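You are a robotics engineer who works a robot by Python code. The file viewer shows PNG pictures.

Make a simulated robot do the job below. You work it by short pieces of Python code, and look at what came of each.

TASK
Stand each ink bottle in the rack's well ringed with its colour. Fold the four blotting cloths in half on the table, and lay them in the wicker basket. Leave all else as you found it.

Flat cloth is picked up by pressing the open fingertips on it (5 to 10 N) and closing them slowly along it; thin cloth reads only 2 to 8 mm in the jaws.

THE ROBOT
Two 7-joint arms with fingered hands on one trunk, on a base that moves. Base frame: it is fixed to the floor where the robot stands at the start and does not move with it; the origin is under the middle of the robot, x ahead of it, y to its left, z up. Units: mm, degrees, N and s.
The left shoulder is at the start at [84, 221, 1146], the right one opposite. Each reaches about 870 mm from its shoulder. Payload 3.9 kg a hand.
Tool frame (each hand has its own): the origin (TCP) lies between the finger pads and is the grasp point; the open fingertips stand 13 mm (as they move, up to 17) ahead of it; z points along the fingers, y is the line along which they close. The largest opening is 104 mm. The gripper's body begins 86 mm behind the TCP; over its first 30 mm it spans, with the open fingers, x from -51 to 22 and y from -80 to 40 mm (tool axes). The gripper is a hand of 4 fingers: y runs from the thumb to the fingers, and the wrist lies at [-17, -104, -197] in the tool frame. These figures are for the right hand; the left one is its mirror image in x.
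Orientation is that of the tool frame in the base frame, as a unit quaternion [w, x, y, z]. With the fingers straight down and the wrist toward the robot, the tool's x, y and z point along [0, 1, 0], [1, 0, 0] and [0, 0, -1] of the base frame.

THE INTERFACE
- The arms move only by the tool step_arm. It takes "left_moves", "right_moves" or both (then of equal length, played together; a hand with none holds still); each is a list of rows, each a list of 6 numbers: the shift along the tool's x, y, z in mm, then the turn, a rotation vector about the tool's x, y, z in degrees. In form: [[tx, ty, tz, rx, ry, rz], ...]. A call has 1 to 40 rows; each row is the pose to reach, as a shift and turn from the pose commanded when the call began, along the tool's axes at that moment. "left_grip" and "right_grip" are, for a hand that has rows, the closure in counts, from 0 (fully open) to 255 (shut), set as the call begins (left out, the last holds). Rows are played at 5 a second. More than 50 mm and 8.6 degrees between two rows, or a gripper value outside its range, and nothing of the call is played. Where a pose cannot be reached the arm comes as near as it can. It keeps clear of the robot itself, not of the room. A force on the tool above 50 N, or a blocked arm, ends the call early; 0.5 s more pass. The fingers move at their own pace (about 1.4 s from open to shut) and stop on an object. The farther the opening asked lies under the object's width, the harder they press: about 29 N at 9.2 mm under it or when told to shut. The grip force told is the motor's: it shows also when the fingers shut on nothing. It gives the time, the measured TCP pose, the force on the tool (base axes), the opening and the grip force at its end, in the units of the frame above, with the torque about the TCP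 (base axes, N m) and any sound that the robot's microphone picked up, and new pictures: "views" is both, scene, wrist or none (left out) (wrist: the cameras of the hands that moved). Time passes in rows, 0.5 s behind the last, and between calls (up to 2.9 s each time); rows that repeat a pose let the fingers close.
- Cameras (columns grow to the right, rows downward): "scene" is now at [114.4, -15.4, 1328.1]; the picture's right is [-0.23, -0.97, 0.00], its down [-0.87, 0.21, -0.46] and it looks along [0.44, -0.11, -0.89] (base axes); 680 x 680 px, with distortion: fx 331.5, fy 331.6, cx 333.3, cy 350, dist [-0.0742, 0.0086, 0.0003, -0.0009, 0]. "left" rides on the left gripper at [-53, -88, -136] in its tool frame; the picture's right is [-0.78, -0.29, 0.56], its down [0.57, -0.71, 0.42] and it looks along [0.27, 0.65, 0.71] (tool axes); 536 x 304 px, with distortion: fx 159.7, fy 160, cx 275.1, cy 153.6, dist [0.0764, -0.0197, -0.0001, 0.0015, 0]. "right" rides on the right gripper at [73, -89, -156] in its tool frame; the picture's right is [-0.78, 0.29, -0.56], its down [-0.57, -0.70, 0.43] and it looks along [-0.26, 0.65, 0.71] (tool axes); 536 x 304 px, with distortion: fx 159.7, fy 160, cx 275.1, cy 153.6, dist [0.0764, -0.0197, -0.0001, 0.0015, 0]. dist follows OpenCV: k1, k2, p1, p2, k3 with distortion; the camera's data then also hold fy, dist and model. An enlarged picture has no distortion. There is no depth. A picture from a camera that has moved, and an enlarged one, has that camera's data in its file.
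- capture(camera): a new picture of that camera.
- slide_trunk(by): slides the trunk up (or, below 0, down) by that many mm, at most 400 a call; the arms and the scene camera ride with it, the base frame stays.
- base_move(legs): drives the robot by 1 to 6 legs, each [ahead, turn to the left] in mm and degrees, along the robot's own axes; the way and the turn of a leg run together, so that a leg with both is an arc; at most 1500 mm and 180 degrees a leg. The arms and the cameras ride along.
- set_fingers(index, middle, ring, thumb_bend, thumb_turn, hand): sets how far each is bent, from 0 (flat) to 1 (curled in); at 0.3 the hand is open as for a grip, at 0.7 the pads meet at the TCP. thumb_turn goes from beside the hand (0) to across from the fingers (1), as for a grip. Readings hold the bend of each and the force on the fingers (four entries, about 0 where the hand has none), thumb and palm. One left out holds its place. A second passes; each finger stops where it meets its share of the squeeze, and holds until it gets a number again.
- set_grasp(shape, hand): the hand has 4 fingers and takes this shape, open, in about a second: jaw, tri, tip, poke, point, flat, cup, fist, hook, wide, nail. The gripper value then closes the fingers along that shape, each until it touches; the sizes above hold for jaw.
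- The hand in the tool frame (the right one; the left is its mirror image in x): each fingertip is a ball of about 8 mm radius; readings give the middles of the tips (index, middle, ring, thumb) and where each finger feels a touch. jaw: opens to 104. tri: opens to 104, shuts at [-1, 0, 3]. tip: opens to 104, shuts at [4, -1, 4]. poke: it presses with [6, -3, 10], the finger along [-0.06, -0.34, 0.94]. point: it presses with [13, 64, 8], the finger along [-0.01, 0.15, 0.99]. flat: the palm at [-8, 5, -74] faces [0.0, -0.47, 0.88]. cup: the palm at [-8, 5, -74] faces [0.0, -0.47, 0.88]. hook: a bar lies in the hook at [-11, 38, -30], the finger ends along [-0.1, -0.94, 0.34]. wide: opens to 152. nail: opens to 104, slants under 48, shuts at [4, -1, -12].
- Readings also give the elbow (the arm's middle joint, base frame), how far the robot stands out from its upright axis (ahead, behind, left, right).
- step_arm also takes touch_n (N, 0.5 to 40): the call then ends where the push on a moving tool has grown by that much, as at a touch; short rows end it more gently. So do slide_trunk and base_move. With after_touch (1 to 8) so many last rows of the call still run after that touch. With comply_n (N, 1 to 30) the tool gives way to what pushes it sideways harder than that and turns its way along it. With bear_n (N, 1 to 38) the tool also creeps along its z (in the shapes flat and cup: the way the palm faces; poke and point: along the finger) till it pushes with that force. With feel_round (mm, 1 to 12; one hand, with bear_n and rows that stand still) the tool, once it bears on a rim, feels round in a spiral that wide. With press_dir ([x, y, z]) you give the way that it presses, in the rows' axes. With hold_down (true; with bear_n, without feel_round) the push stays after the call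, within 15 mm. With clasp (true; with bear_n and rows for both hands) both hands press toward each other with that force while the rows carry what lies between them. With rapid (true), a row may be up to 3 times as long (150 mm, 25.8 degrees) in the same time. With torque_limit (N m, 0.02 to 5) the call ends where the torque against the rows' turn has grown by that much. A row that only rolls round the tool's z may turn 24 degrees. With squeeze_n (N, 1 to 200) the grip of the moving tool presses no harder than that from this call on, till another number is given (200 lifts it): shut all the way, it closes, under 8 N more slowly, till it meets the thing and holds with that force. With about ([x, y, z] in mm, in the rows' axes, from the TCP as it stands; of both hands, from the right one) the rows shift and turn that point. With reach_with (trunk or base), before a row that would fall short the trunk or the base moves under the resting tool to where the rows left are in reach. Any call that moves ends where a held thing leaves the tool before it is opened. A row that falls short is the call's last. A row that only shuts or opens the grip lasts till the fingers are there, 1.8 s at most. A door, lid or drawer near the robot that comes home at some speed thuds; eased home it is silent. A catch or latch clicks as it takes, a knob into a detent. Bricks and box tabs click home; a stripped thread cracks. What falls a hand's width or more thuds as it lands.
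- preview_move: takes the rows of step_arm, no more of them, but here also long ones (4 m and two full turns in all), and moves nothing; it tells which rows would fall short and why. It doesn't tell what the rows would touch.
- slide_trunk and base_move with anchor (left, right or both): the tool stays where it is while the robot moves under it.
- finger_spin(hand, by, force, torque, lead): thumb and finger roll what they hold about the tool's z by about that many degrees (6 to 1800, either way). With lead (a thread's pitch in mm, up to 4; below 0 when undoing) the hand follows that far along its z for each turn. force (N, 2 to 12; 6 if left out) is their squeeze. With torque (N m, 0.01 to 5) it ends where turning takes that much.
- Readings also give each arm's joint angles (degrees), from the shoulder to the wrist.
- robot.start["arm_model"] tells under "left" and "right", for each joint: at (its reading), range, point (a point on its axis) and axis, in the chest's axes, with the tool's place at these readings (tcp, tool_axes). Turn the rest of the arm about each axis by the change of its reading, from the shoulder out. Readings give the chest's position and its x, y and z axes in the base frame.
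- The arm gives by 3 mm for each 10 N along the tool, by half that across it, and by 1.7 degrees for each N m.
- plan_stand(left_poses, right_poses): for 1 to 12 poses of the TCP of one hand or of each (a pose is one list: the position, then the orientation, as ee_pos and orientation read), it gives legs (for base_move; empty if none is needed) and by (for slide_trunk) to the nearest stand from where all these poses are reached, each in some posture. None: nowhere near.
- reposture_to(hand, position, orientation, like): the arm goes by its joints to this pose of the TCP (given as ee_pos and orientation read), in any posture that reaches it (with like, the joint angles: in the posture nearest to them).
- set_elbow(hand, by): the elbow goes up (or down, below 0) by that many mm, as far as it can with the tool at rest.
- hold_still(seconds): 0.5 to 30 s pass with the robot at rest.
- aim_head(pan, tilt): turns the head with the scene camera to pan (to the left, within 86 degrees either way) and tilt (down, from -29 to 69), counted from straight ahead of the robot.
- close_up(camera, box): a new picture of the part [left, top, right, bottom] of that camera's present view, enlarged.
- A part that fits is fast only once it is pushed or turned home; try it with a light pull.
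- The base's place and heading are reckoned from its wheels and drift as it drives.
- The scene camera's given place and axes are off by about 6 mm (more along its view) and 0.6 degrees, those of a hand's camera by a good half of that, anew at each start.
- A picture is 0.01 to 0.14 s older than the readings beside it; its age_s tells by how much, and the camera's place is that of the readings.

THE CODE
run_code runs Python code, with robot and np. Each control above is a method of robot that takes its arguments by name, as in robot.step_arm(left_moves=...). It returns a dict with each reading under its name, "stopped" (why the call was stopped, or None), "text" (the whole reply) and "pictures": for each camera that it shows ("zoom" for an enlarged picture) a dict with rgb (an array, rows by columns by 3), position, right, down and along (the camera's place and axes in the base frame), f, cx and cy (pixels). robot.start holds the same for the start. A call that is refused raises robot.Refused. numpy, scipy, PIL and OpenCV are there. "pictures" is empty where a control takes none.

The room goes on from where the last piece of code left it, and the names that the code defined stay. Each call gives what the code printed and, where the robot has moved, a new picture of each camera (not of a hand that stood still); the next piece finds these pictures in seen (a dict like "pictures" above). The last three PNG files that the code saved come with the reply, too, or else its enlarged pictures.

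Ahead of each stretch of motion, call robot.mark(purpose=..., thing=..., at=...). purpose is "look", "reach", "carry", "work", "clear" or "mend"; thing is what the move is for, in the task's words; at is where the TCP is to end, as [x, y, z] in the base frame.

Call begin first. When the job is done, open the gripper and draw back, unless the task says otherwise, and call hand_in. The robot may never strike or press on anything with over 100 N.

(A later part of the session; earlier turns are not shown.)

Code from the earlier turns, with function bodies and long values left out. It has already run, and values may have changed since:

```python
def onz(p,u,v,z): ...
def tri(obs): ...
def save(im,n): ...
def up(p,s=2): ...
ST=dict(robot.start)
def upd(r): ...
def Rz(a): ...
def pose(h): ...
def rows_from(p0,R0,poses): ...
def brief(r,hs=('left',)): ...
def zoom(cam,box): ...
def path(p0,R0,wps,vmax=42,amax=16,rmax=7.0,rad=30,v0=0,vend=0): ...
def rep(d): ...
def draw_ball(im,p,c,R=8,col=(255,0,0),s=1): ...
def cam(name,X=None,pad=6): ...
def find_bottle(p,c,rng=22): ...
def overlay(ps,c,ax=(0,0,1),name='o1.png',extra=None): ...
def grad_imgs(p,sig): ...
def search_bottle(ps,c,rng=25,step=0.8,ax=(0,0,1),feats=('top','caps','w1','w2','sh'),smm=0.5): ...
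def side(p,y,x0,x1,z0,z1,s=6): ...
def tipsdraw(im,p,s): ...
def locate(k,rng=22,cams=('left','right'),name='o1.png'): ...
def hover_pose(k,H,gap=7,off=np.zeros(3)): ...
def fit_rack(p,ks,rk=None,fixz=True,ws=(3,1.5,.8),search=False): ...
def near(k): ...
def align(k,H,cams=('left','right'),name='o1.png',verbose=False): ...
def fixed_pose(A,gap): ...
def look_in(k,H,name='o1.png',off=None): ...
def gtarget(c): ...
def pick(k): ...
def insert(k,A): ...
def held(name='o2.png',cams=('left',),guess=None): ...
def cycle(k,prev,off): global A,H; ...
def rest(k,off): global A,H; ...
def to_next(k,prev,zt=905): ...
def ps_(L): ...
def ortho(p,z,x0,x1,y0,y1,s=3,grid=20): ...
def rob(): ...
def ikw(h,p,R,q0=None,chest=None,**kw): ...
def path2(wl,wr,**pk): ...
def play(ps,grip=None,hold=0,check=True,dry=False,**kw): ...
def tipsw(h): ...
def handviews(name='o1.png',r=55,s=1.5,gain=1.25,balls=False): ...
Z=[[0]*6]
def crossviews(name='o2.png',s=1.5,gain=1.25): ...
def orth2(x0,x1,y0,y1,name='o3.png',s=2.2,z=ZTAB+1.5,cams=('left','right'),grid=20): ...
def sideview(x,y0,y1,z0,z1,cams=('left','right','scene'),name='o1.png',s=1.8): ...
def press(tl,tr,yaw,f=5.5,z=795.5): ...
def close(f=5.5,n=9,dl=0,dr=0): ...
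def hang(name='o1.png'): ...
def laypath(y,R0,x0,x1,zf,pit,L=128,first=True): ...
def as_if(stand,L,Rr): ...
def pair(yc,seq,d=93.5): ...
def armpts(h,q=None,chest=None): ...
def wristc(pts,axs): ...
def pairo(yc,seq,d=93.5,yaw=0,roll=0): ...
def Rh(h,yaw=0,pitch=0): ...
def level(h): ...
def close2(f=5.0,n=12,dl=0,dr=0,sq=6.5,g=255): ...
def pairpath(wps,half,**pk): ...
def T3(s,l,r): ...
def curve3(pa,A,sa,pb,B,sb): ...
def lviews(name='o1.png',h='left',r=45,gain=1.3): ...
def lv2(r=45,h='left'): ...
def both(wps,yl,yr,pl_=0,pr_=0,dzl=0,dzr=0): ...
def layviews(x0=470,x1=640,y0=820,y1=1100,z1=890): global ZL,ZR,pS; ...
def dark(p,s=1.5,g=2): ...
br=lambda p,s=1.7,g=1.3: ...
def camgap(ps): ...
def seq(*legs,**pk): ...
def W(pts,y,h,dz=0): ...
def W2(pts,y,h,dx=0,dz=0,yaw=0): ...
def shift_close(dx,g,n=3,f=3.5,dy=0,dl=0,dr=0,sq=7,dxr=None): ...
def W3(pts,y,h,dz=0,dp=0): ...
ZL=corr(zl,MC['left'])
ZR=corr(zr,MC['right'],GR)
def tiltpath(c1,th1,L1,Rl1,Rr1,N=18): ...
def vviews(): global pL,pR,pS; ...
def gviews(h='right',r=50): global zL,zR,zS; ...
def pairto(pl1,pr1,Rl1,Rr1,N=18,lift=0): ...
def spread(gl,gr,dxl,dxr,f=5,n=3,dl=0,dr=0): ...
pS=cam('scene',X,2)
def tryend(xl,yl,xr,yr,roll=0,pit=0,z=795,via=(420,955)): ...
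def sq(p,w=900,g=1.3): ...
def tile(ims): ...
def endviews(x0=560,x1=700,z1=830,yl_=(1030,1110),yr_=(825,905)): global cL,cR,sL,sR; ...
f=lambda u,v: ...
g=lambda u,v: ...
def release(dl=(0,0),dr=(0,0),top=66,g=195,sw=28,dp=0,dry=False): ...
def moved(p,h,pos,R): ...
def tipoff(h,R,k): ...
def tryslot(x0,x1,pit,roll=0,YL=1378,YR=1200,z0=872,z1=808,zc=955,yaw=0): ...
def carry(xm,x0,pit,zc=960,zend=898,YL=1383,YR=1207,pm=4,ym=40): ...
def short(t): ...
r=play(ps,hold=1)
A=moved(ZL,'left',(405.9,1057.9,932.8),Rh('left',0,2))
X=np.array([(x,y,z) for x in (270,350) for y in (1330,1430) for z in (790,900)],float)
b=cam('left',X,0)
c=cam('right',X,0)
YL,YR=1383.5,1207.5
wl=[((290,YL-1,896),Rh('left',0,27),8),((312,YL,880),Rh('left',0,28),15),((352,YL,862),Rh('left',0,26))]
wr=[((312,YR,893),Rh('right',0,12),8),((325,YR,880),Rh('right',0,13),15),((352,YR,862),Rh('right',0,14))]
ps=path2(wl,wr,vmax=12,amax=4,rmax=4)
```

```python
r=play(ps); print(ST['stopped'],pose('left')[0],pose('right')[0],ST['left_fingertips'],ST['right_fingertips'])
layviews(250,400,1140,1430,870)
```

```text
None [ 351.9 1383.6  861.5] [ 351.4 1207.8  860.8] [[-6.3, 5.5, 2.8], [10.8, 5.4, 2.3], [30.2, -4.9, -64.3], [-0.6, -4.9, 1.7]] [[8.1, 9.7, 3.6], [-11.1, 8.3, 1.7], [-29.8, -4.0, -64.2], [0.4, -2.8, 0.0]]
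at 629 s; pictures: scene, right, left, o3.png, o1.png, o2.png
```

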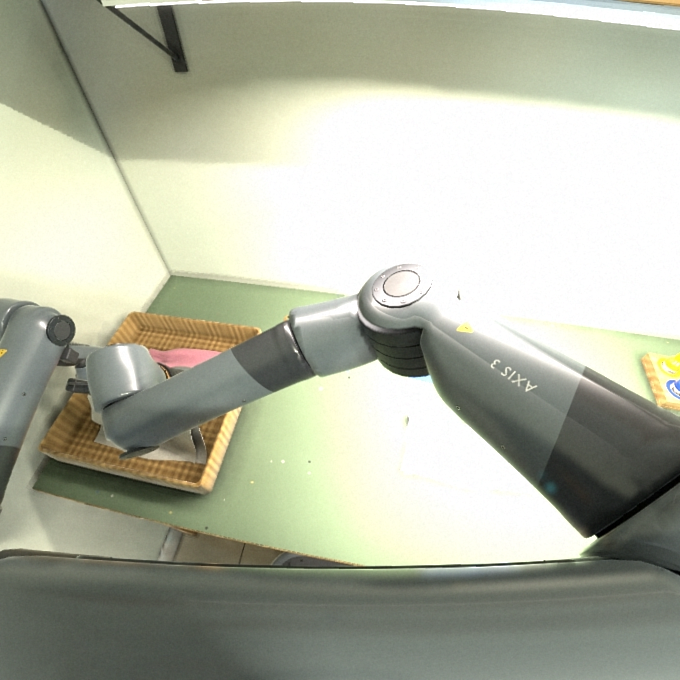

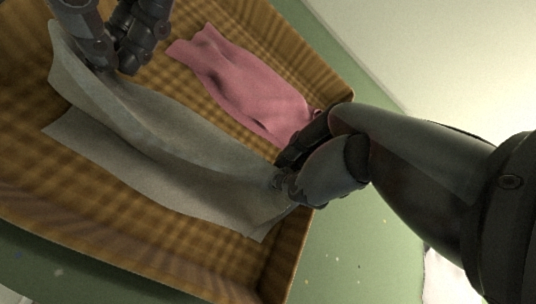

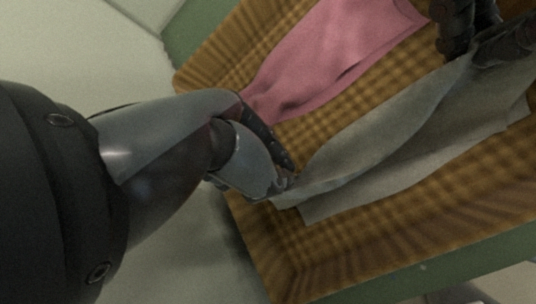

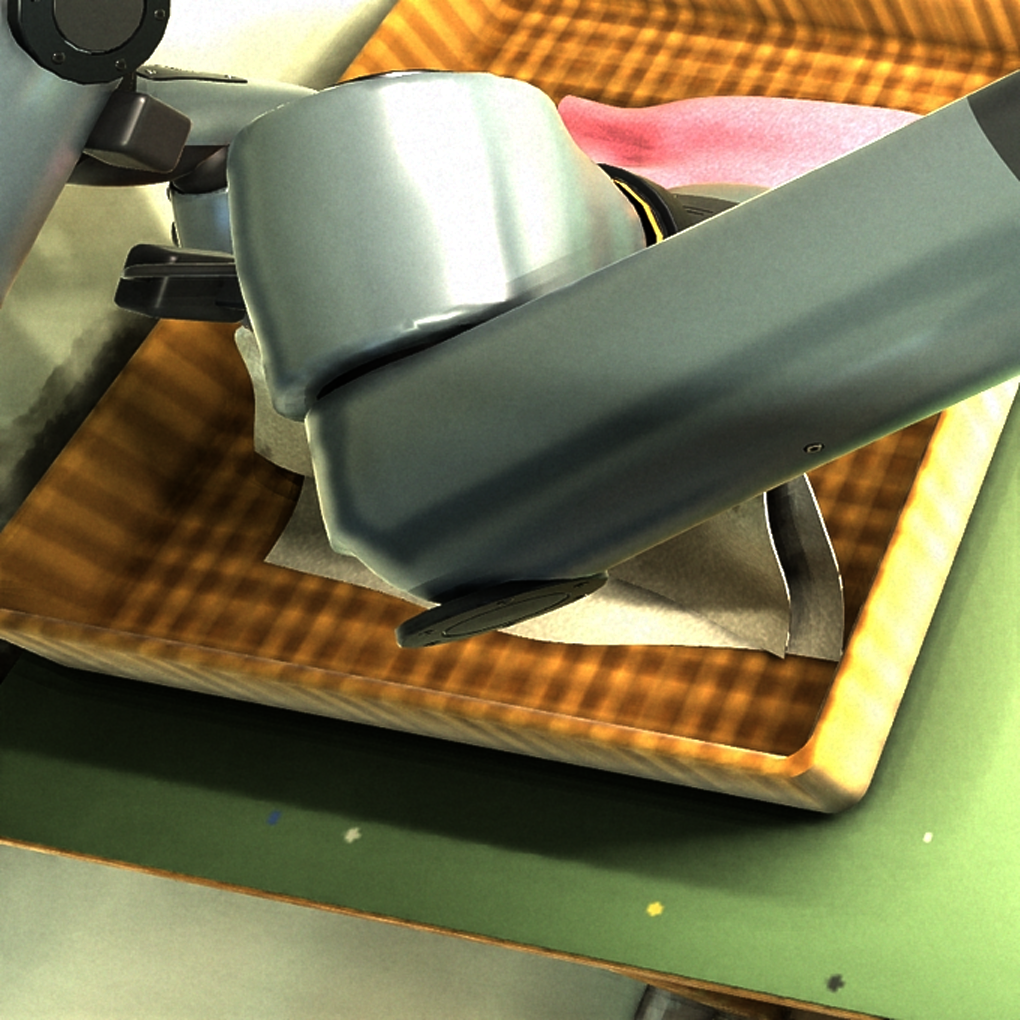

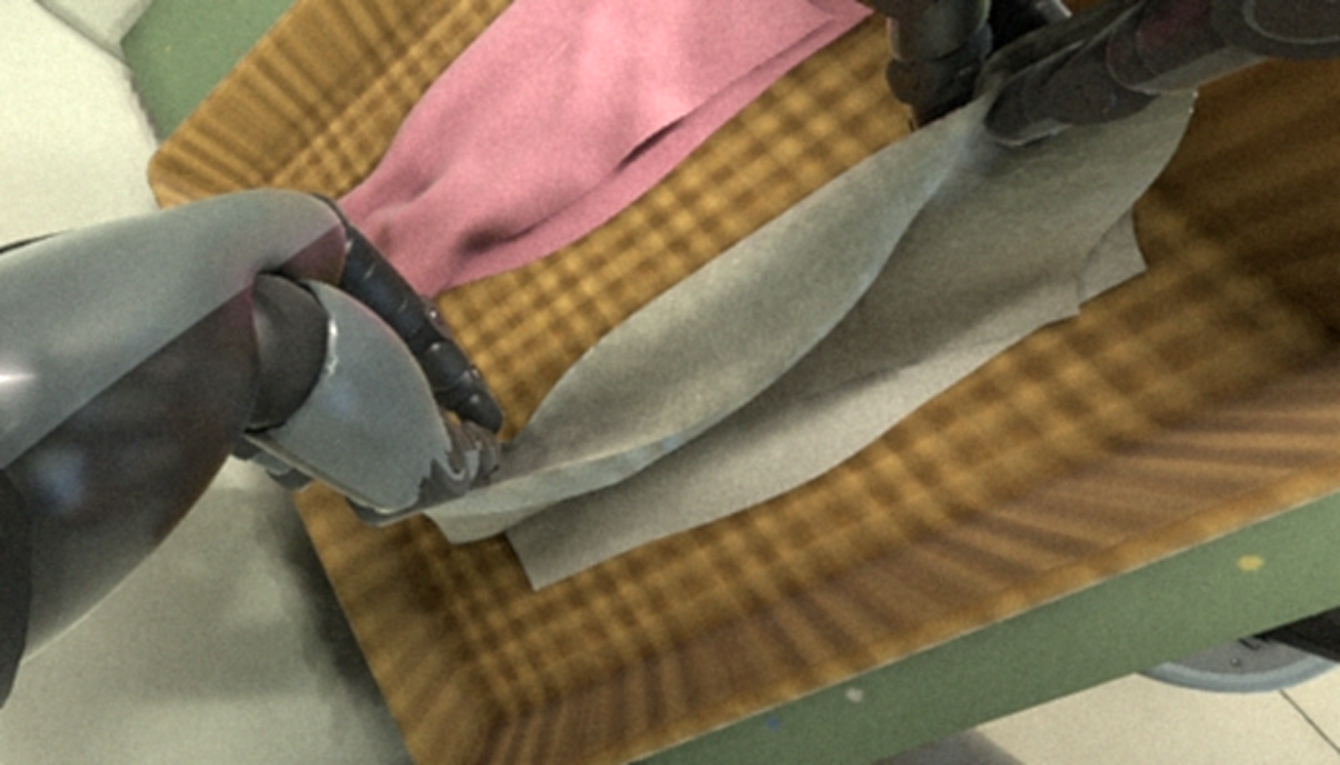

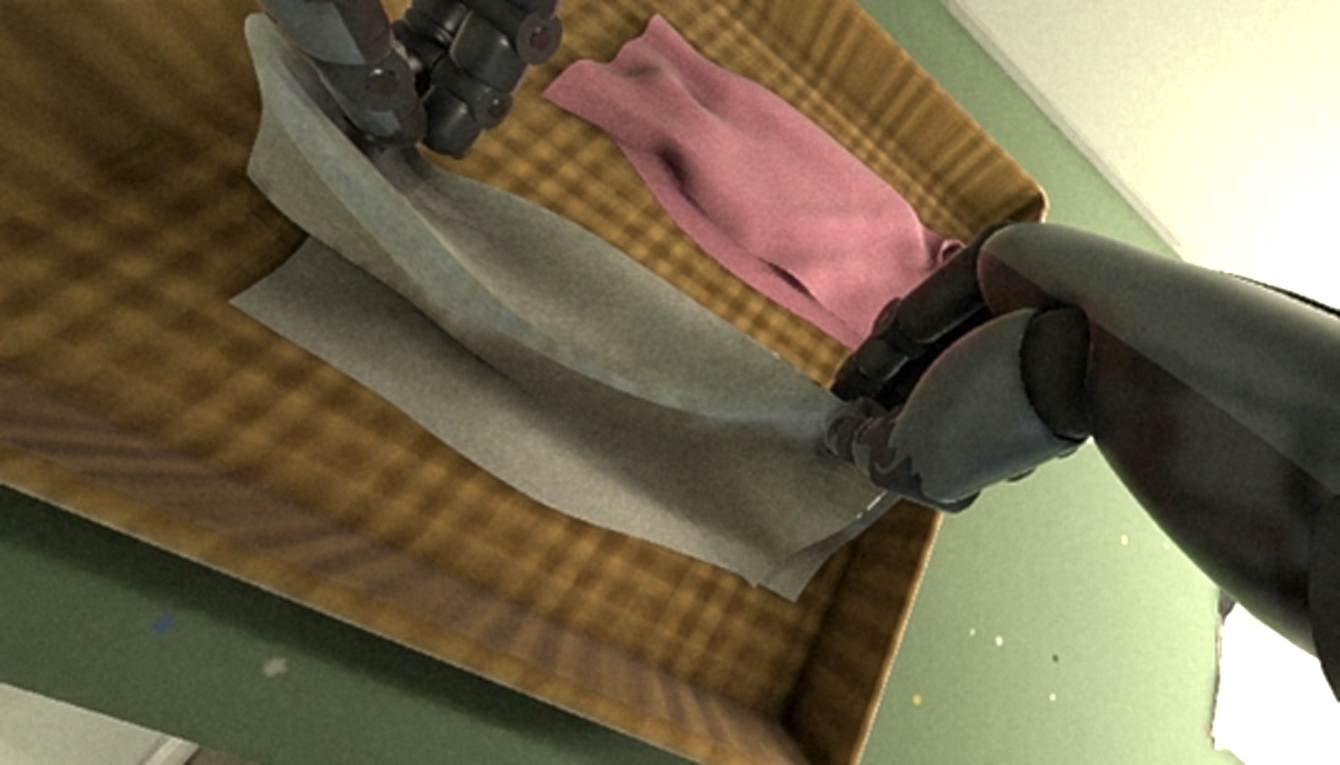

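```python
print('top L',tri([(ZL,*f(452,543)),(ZR,*f(248,176))]),tri([(ZL,*f(452,543)),(pS,*g(255,451))]),tri([(ZR,*f(248,176)),(pS,*g(255,451))]))
print('bot L',tri([(ZL,*f(535,590)),(ZR,*f(229,301))]))
print('top R',tri([(ZL,*f(1079,315)),(ZR,*f(757,587))]))
print('bot R',tri([(ZL,*f(1147,268)),(ZR,*f(797,601))]))
print('bulge L',tri([(ZR,*f(250,20)),(pS,*g(236,330))]))
print('top hem',[onz(ZR,*f(u,v),790).round()[:2].tolist() for u,v in ((310,237),(400,295),(500,370),(600,425),(700,510))])
print('bot hem',[onz(ZR,*f(u,v),786).round()[:2].tolist() for u,v in ((330,360),(450,445),(550,505),(650,545))])
```

```text
top L (array([ 324.71, 1432.66,  800.98]), [1.3, 1.3]) (array([ 323.36, 1431.76,  805.89]), [0.7, 0.7]) (array([ 323.76, 1429.73,  806.39]), [2.1, 2.1])
bot L (array([ 286.97, 1412.82,  787.47]), [1.4, 1.4])
top R (array([ 284.73, 1186.26,  786.86]), [2.3, 2.3])
bot R (array([ 287.84, 1163.87,  787.47]), [2.0, 2.0])
bulge L (array([1041.26, 3151.74, -956.38]), [0.4, 0.4])
top hem [[320.0, 1412.0], [318.0, 1378.0], [313.0, 1333.0], [314.0, 1288.0], [304.0, 1229.0]]
bot hem [[287.0, 1378.0], [280.0, 1328.0], [277.0, 1284.0], [281.0, 1240.0]]
at 629 s; pictures: none, as the robot has not moved
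```

```python
A=([((322,1372,866),Rh('left',0,30))],[((346,1198,863),Rh('right',0,14))])
B=([((345,1373,848),Rh('left',0,30),12),((374,1376,830),Rh('left',0,28))],[((358,1199,852),Rh('right',0,15),10),((378,1200,832),Rh('right',0,17))])
ps=seq(A,B,vmax=11,amax=4,rmax=3); print(len(ps['left']),camgap(ps),[round(float(np.linalg.norm(a[0]-b[0])),1) for a,b in zip(ps['left'],ps['right'])])
robot.mark(purpose='carry',thing='cream blotting cloth',at=[374.,1376.,830.])
r=play(ps); print(ST['stopped'],pose('left')[0],pose('right')[0],ST['left_fingertips'])
layviews(250,420,1140,1430,850)
```

```text
15 58 [175.7, 175.5, 175.3, 175.4, 175.6, 175.7, 175.6, 175.3, 174.9, 174.7, 174.9, 175.3, 175.7, 176.0, 176.1]
None [ 373.7 1375.7  830.6] [ 378.1 1199.9  832.5] [[-6.3, 5.5, 2.8], [10.8, 5.4, 2.3], [30.2, -4.9, -64.3], [-0.6, -4.9, 1.7]]
at 633 s; pictures: scene, right, left, o3.png, o1.png, o2.png
```

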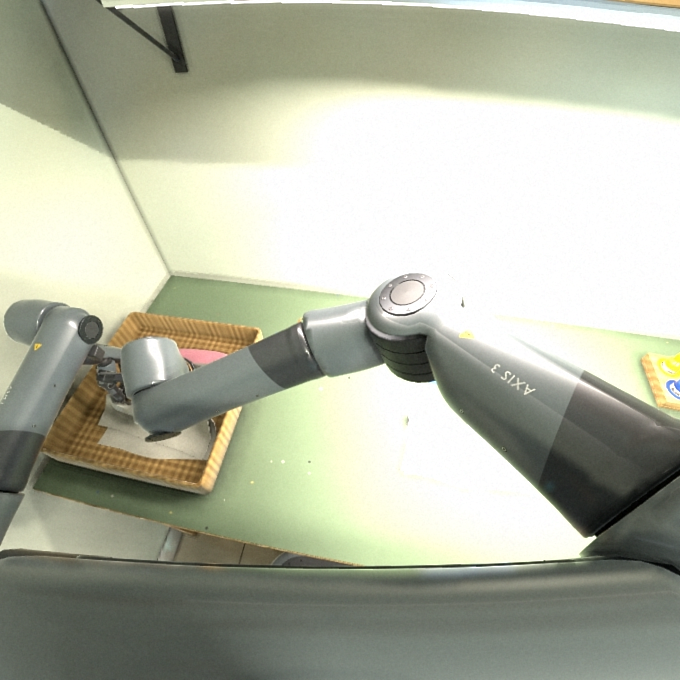

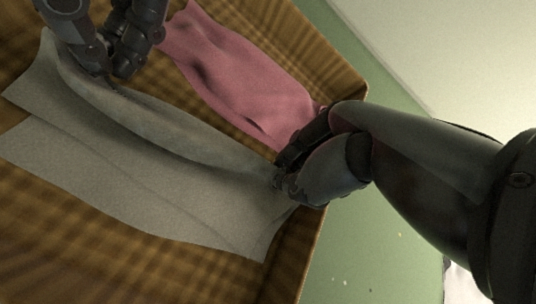

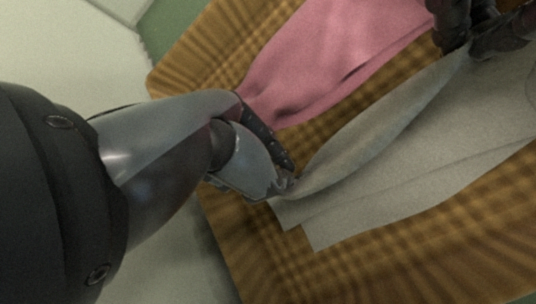

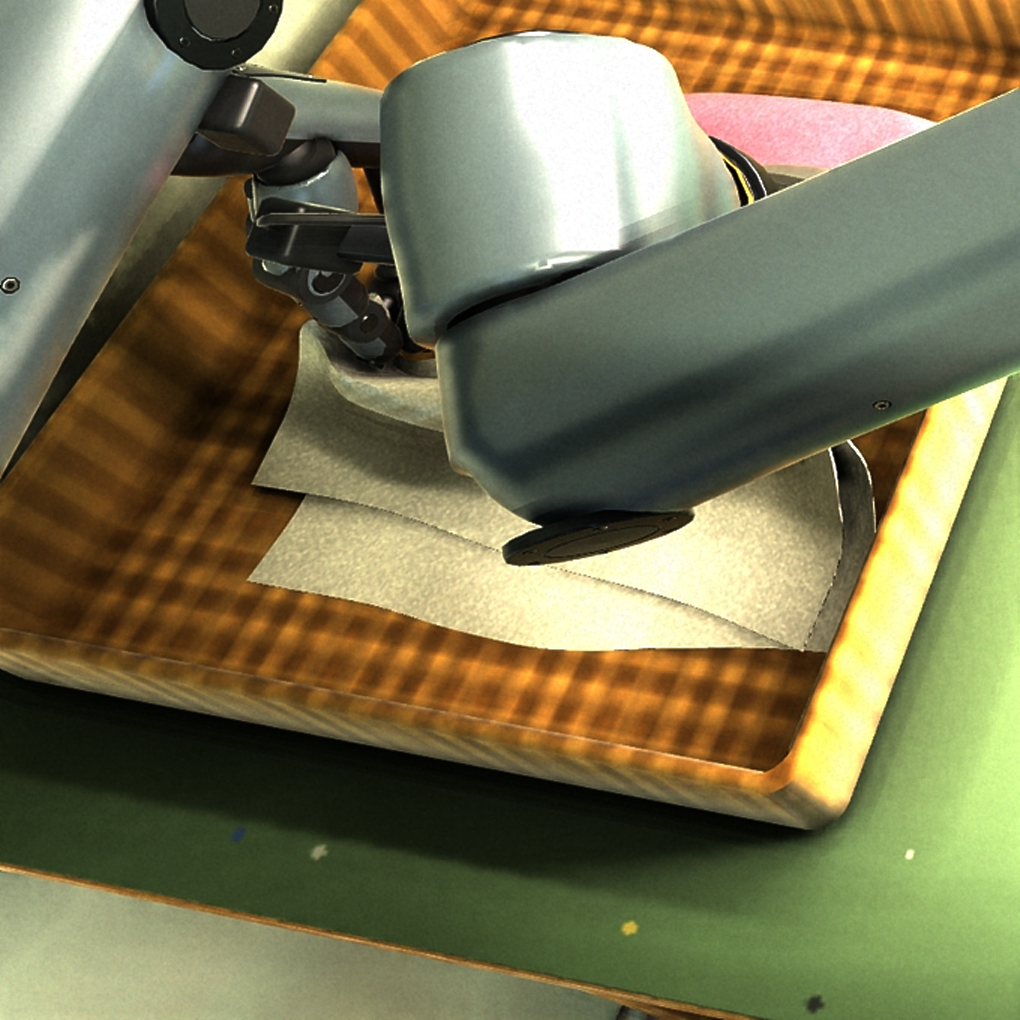

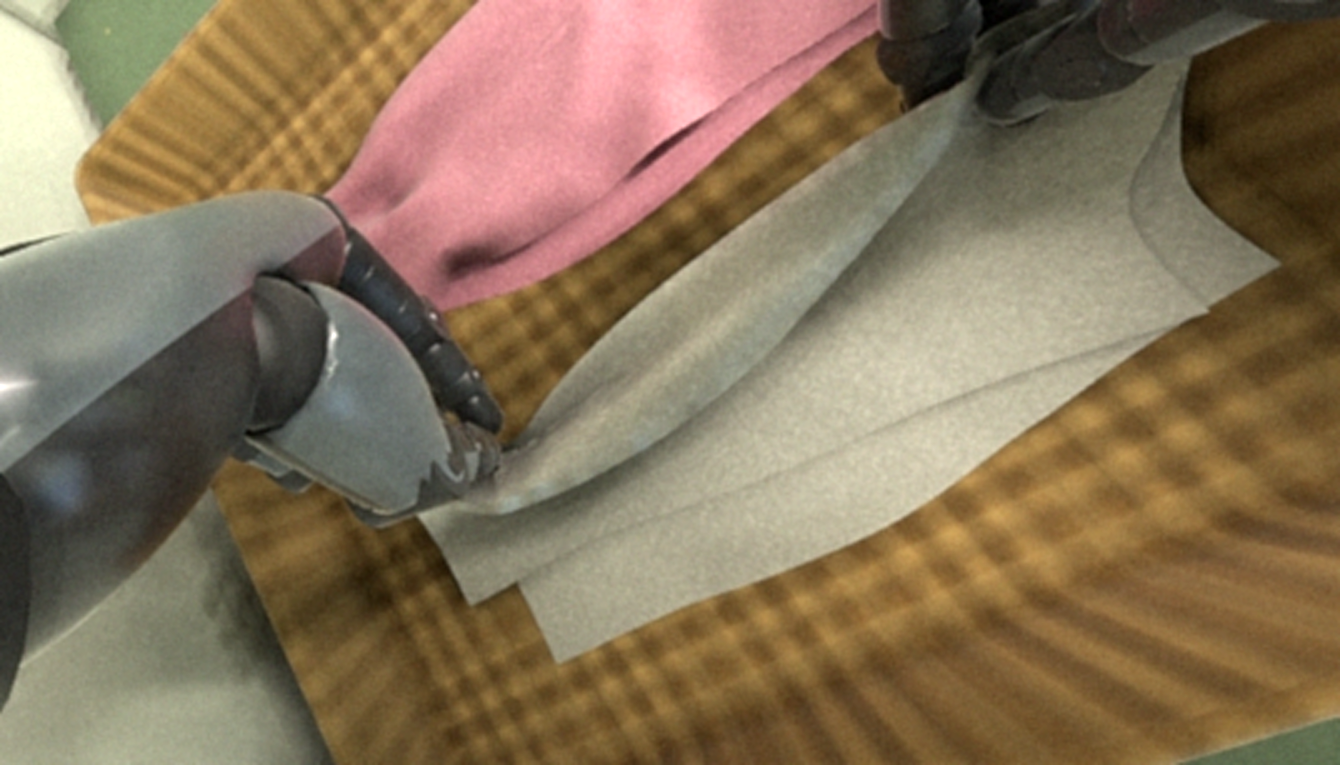

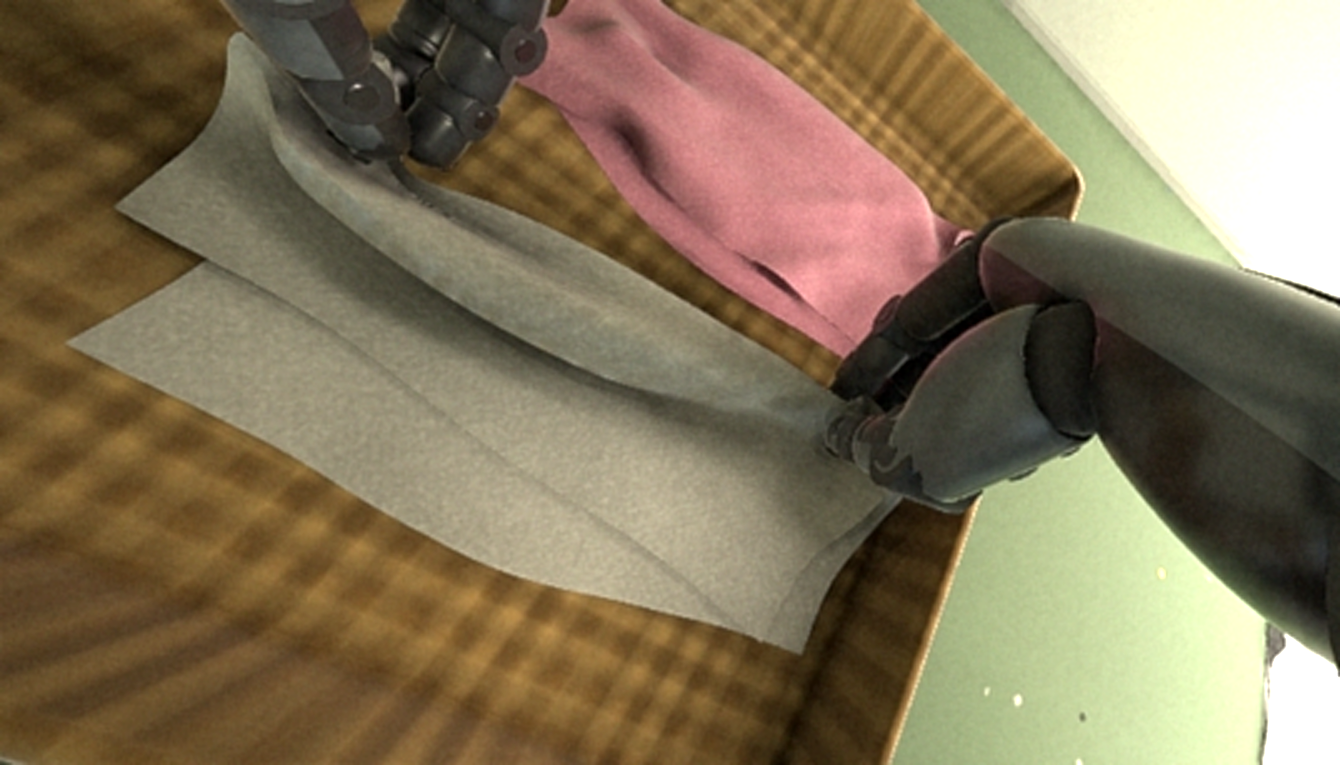

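```python
robot.mark(purpose='carry',thing='cream blotting cloth',at=[398.,1376.,811.])
ps=path2([((398,1376,811),Rh('left',0,24))],[((392,1200,811),Rh('right',0,17))],vmax=9,amax=4,rmax=3)
r=play(ps); print(ST['stopped'],ST['left_ft_force'],ST['right_ft_force'])
crossviews('o1.png',gain=1.4)
robot.mark(purpose='clear',thing='cream blotting cloth',at=[385.,1376.,860.])
pl,Rl=pose('left'); pr,Rr=pose('right')
wl=[(pl+[12,0,2],Rl,5),(pl+[22,0,14],Rh('left',0,16),10),((392,1380,858),Rh('left',0,2))]
wr=[(pr+[12,0,2],Rr,5),(pr+[22,0,14],Rh('right',0,12),10),((392,1200,858),Rh('right',0,4))]
ps=path2(wl,wr,vmax=14,amax=4,rmax=4); ps={h:[pose(h)]+v for h,v in ps.items()}
r=play(ps,grip=200); print(ST['stopped'])
pL=cam('left'); pR=cam('right')
im=np.hstack([ortho(p,786,255,470,1140,1460,2.3,20) for p in (pL,pR)]); save(np.clip(im*1.4,0,255).astype(np.uint8),'o2.png')
save(np.clip(up(zoom('right',[0,40,300,300]),2.2)*1.3,0,255).astype(np.uint8),'o3.png')
```

```text
None [0.0, 0.1, 0.3] [0.3, -0.6, -0.1]
None
at 638 s; pictures: scene, right, left, o1.png, o2.png, o3.png
```

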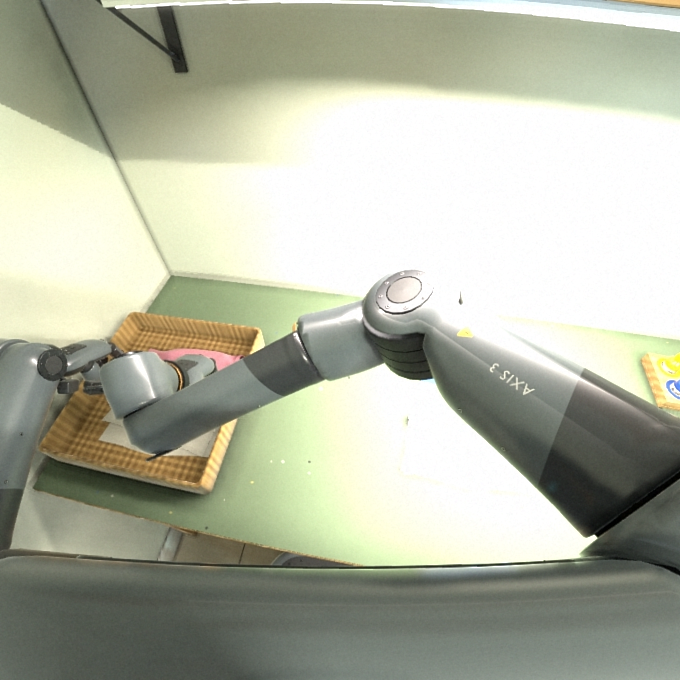

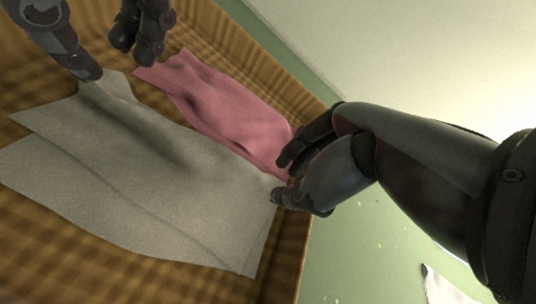

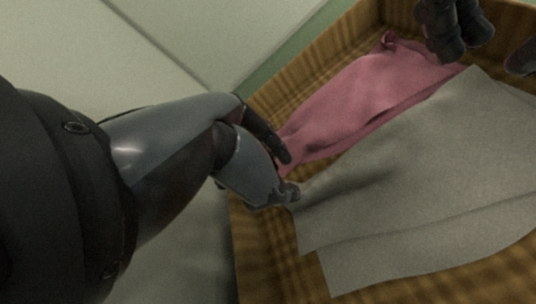

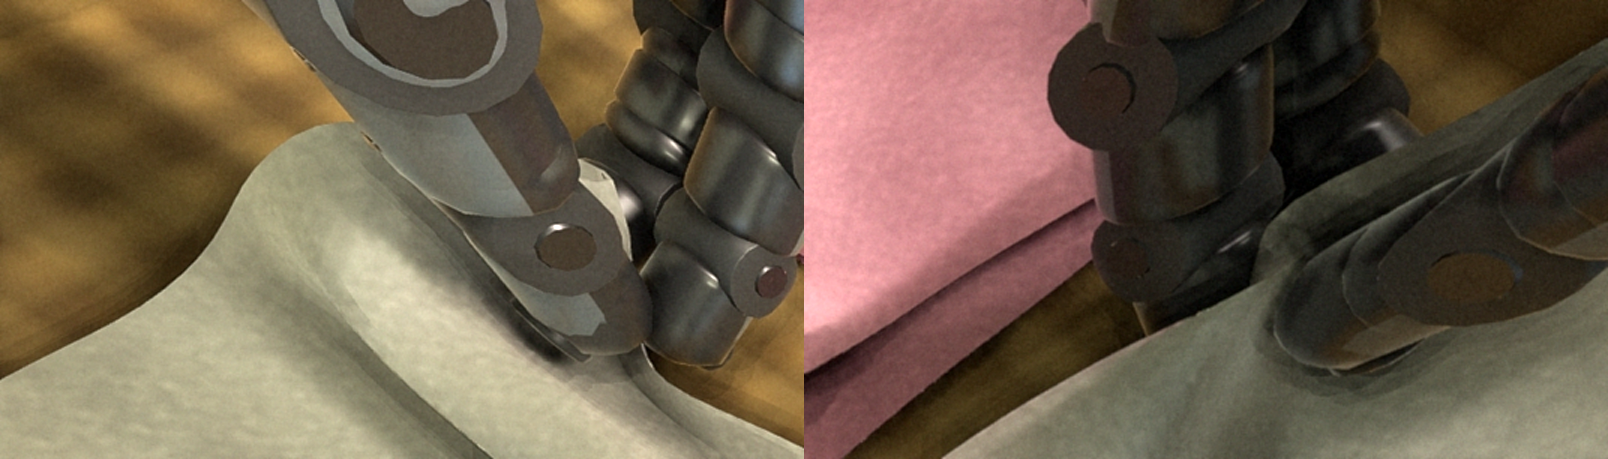

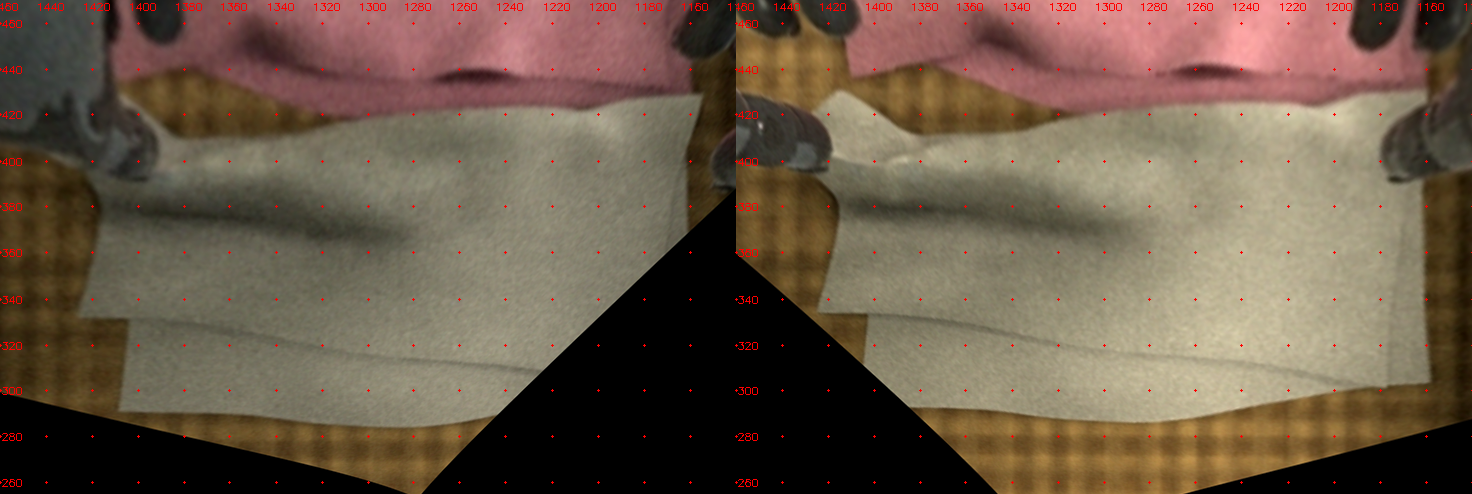

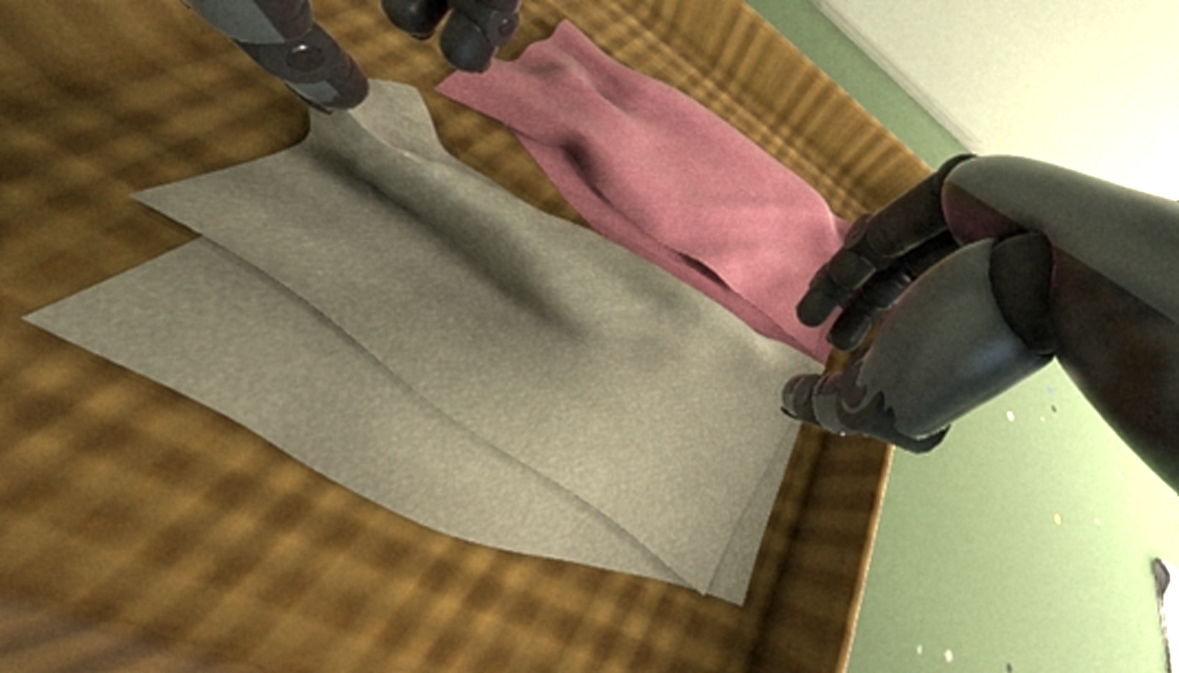

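```python
robot.mark(purpose='mend',thing='cream blotting cloth',at=[323.,1374.,798.])
ps=path2([((358,1385,822),Rh('left',0,0.5),20),((357,1385,800),Rh('left',0,0.5))],[((350,1211,822),Rh('right',0,0.5),20),((349,1211,800),Rh('right',0,0.5))],vmax=18,amax=7)
print(camgap(ps)); r=play(ps)
r=upd(robot.step_arm(left_moves=Z*3,right_moves=Z*3,bear_n=2.5)); print(level('left'),level('right'),ST['left_ft_force'],ST['right_ft_force'],pose('left')[0],pose('right')[0])
def drag(dl,dr,f=2.5,n=7,yaw=0):
    a={}
    for h,d in (('left',dl),('right',dr)):
        if d is None: continue
        p0,R0=pose(h); T=[(i/n)**2*(3-2*i/n) for i in range(1,n+1)]
        a[h+'_moves']=rows_from(p0,R0,[(p0+np.array([d[0],d[1],0])*t,Rz(yaw*t)@R0) for t in T])
    r=upd(robot.step_arm(**a,bear_n=f)); print(ST['stopped'],ST['left_ft_force'],ST['right_ft_force'],tipsw('left').round().tolist(),tipsw('right').round().tolist()); return r
if ST['left_ft_force'][2]>1 and ST['right_ft_force'][2]>0.8: drag((-34,-11),(-8,-12),n=8,yaw=5)
def bviews(x0,x1,z=786,gain=1.4,name='o2.png'):
    pL=cam('left'); pR=cam('right')
    im=np.hstack([ortho(p,z,x0,x1,1140,1460,2.3,20) for p in (pL,pR)]); save(np.clip(im*gain,0,255).astype(np.uint8),name)
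    save(np.clip(up(zoom('right',[0,20,300,300]),2.2)*gain*.93,0,255).astype(np.uint8),'o3.png')
bviews(255,470)
```

```text
59
Traceback (most recent call last):
  File "code258", line 4, in <module>
    print(camgap(ps)); r=play(ps)
                         ~~~~^^^^
  File "code52", line 25, in play
    if 'fall short' in t: raise RuntimeError(t)
                          ^^^^^^^^^^^^^^^^^^^^^
RuntimeError: right hand would fall short: row 5, 6, 7 (row 5: the arm would meet the robot's body; short by 15.0 mm and 0.0 degrees; the last pose is in reach with the trunk moved by -100.0 mm; with reach_with the robot looks for a place from which the rows are in reach)
left fingertips at the last pose, as now bent (base frame): [[376.0, 1376.0, 796.0], [376.0, 1395.0, 795.0], [351.0, 1415.0, 853.0], [337.0, 1384.0, 797.0]]
right fingertips at the last pose, as now bent (base frame): [[368.0, 1218.0, 796.0], [368.0, 1199.0, 795.0], [343.0, 1179.0, 853.0], [329.0, 1210.0, 797.0]]
at 638 s; pictures: scene
```

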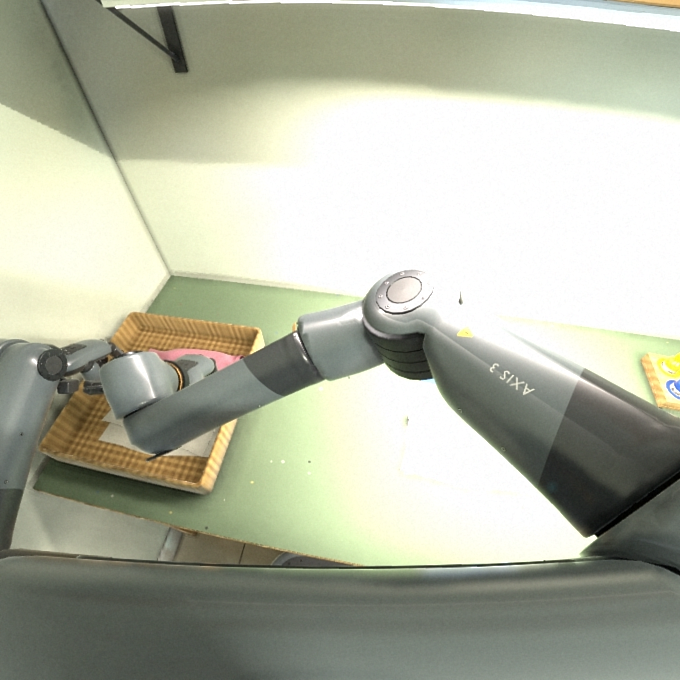

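```python
robot.mark(purpose='mend',thing='cream blotting cloth',at=[323.,1372.,798.])
ps={'left':path(*pose('left'),[((358,1385,822),Rh('left',0,0.5),20),((357,1385,800),Rh('left',0,0.5))],vmax=18,amax=7)}
r=play(ps)
r=upd(robot.step_arm(left_moves=Z*3,bear_n=2.5)); print(level('left'),ST['left_ft_force'],pose('left')[0])
def drag(dl,dr,f=2.5,n=7,yaw=0):
    a={}
    for h,d in (('left',dl),('right',dr)):
        if d is None: continue
        p0,R0=pose(h); T=[(i/n)**2*(3-2*i/n) for i in range(1,n+1)]
        a[h+'_moves']=rows_from(p0,R0,[(p0+np.array([d[0],d[1],0])*t,Rz(yaw*t)@R0) for t in T])
    r=upd(robot.step_arm(**a,bear_n=f)); print(ST['stopped'],ST['left_ft_force'],ST['right_ft_force'],tipsw('left').round().tolist(),tipsw('right').round().tolist()); return r
def bviews(x0,x1,z=786,gain=1.4,name='o2.png'):
    pL=cam('left'); pR=cam('right')
    im=np.hstack([ortho(p,z,x0,x1,1140,1460,2.3,20) for p in (pL,pR)]); save(np.clip(im*gain,0,255).astype(np.uint8),name)
    save(np.clip(up(zoom('right',[0,20,300,300]),2.2)*gain*.93,0,255).astype(np.uint8),'o3.png')
if ST['left_ft_force'][2]>0.8: drag((-35,-13),None,n=8,yaw=7)
bviews(255,470)
```

```text
-36.6 [0.8, 0.1, 1.9] [ 357.4 1384.4  799.4]
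None [1.3, 0.6, 3.1] [0.4, -0.6, -0.1] [[342.0, 1366.0, 795.0], [340.0, 1385.0, 795.0], [302.0, 1369.0, 797.0]] [[410.0, 1208.0, 852.0], [411.0, 1189.0, 852.0], [371.0, 1200.0, 856.0]]
at 642 s; pictures: scene, left, o2.png, o3.png
```

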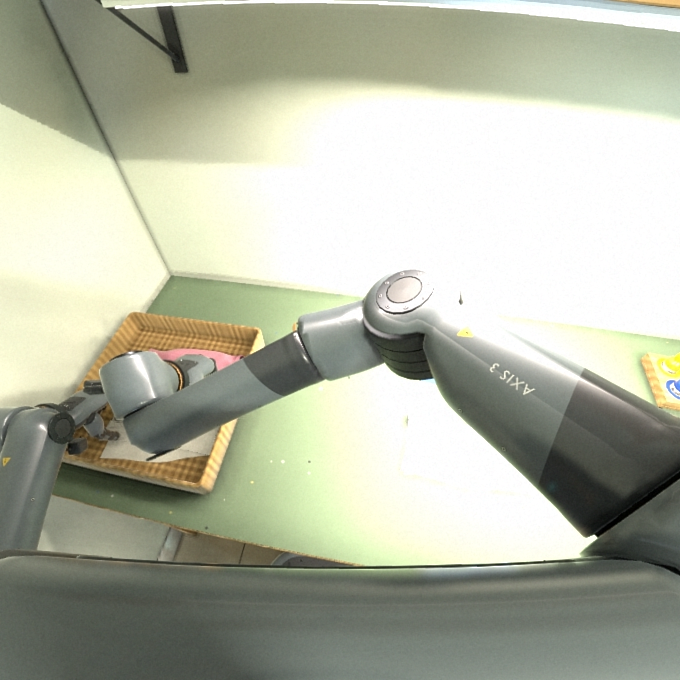

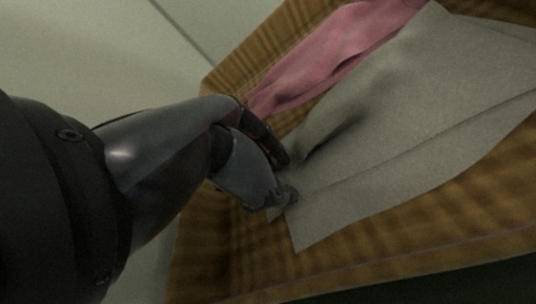

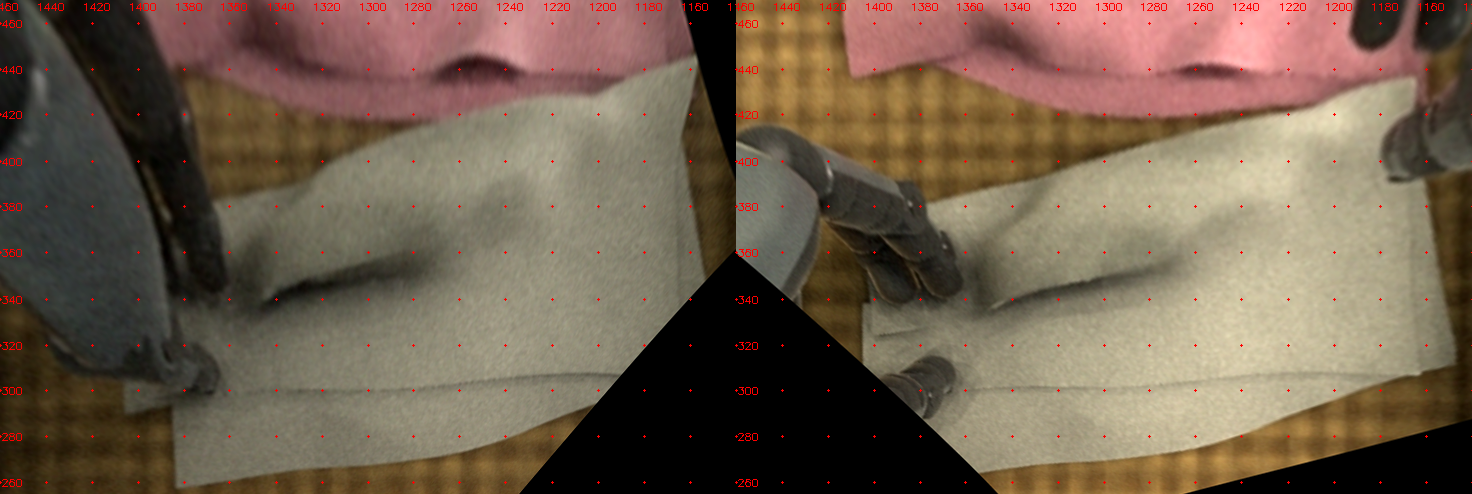

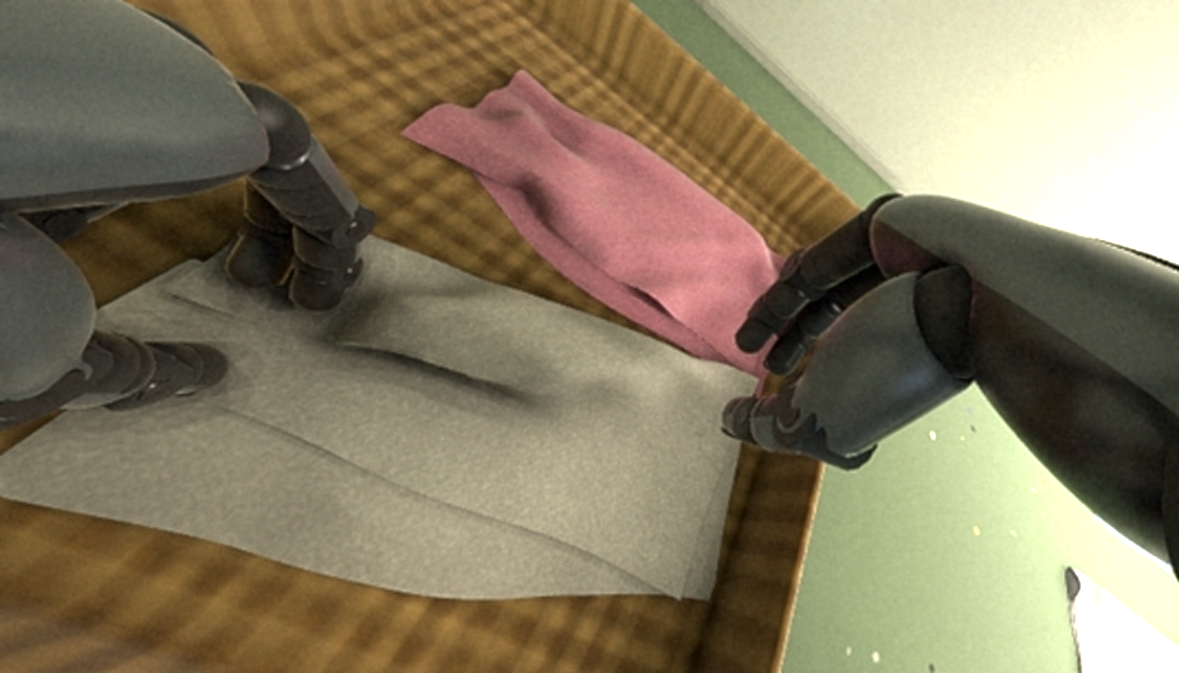

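```python
drag((39,14),None,n=8,yaw=-5)
pl,Rl=pose('left')
ps={'left':path(pl,Rl,[(pl+[0,0,26],Rl,14),((332,1384,826),Rh('left',5,0))],vmax=16,amax=7)}
r=play(ps,grip=168); print(tipsw('left').round(1))
bviews(255,470)
```

```text
None [-0.4, -0.2, 2.0] [0.3, -0.5, -0.2] [[375.0, 1378.0, 794.0], [377.0, 1397.0, 794.0], [346.0, 1385.0, 797.0]] [[410.0, 1208.0, 852.0], [410.0, 1189.0, 852.0], [371.0, 1200.0, 856.0]]
[[ 356.8 1376.2  821.7]
 [ 356.1 1396.4  820.4]
 [ 304.5 1381.1  822.5]]
at 646 s; pictures: scene, left, o2.png, o3.png
```

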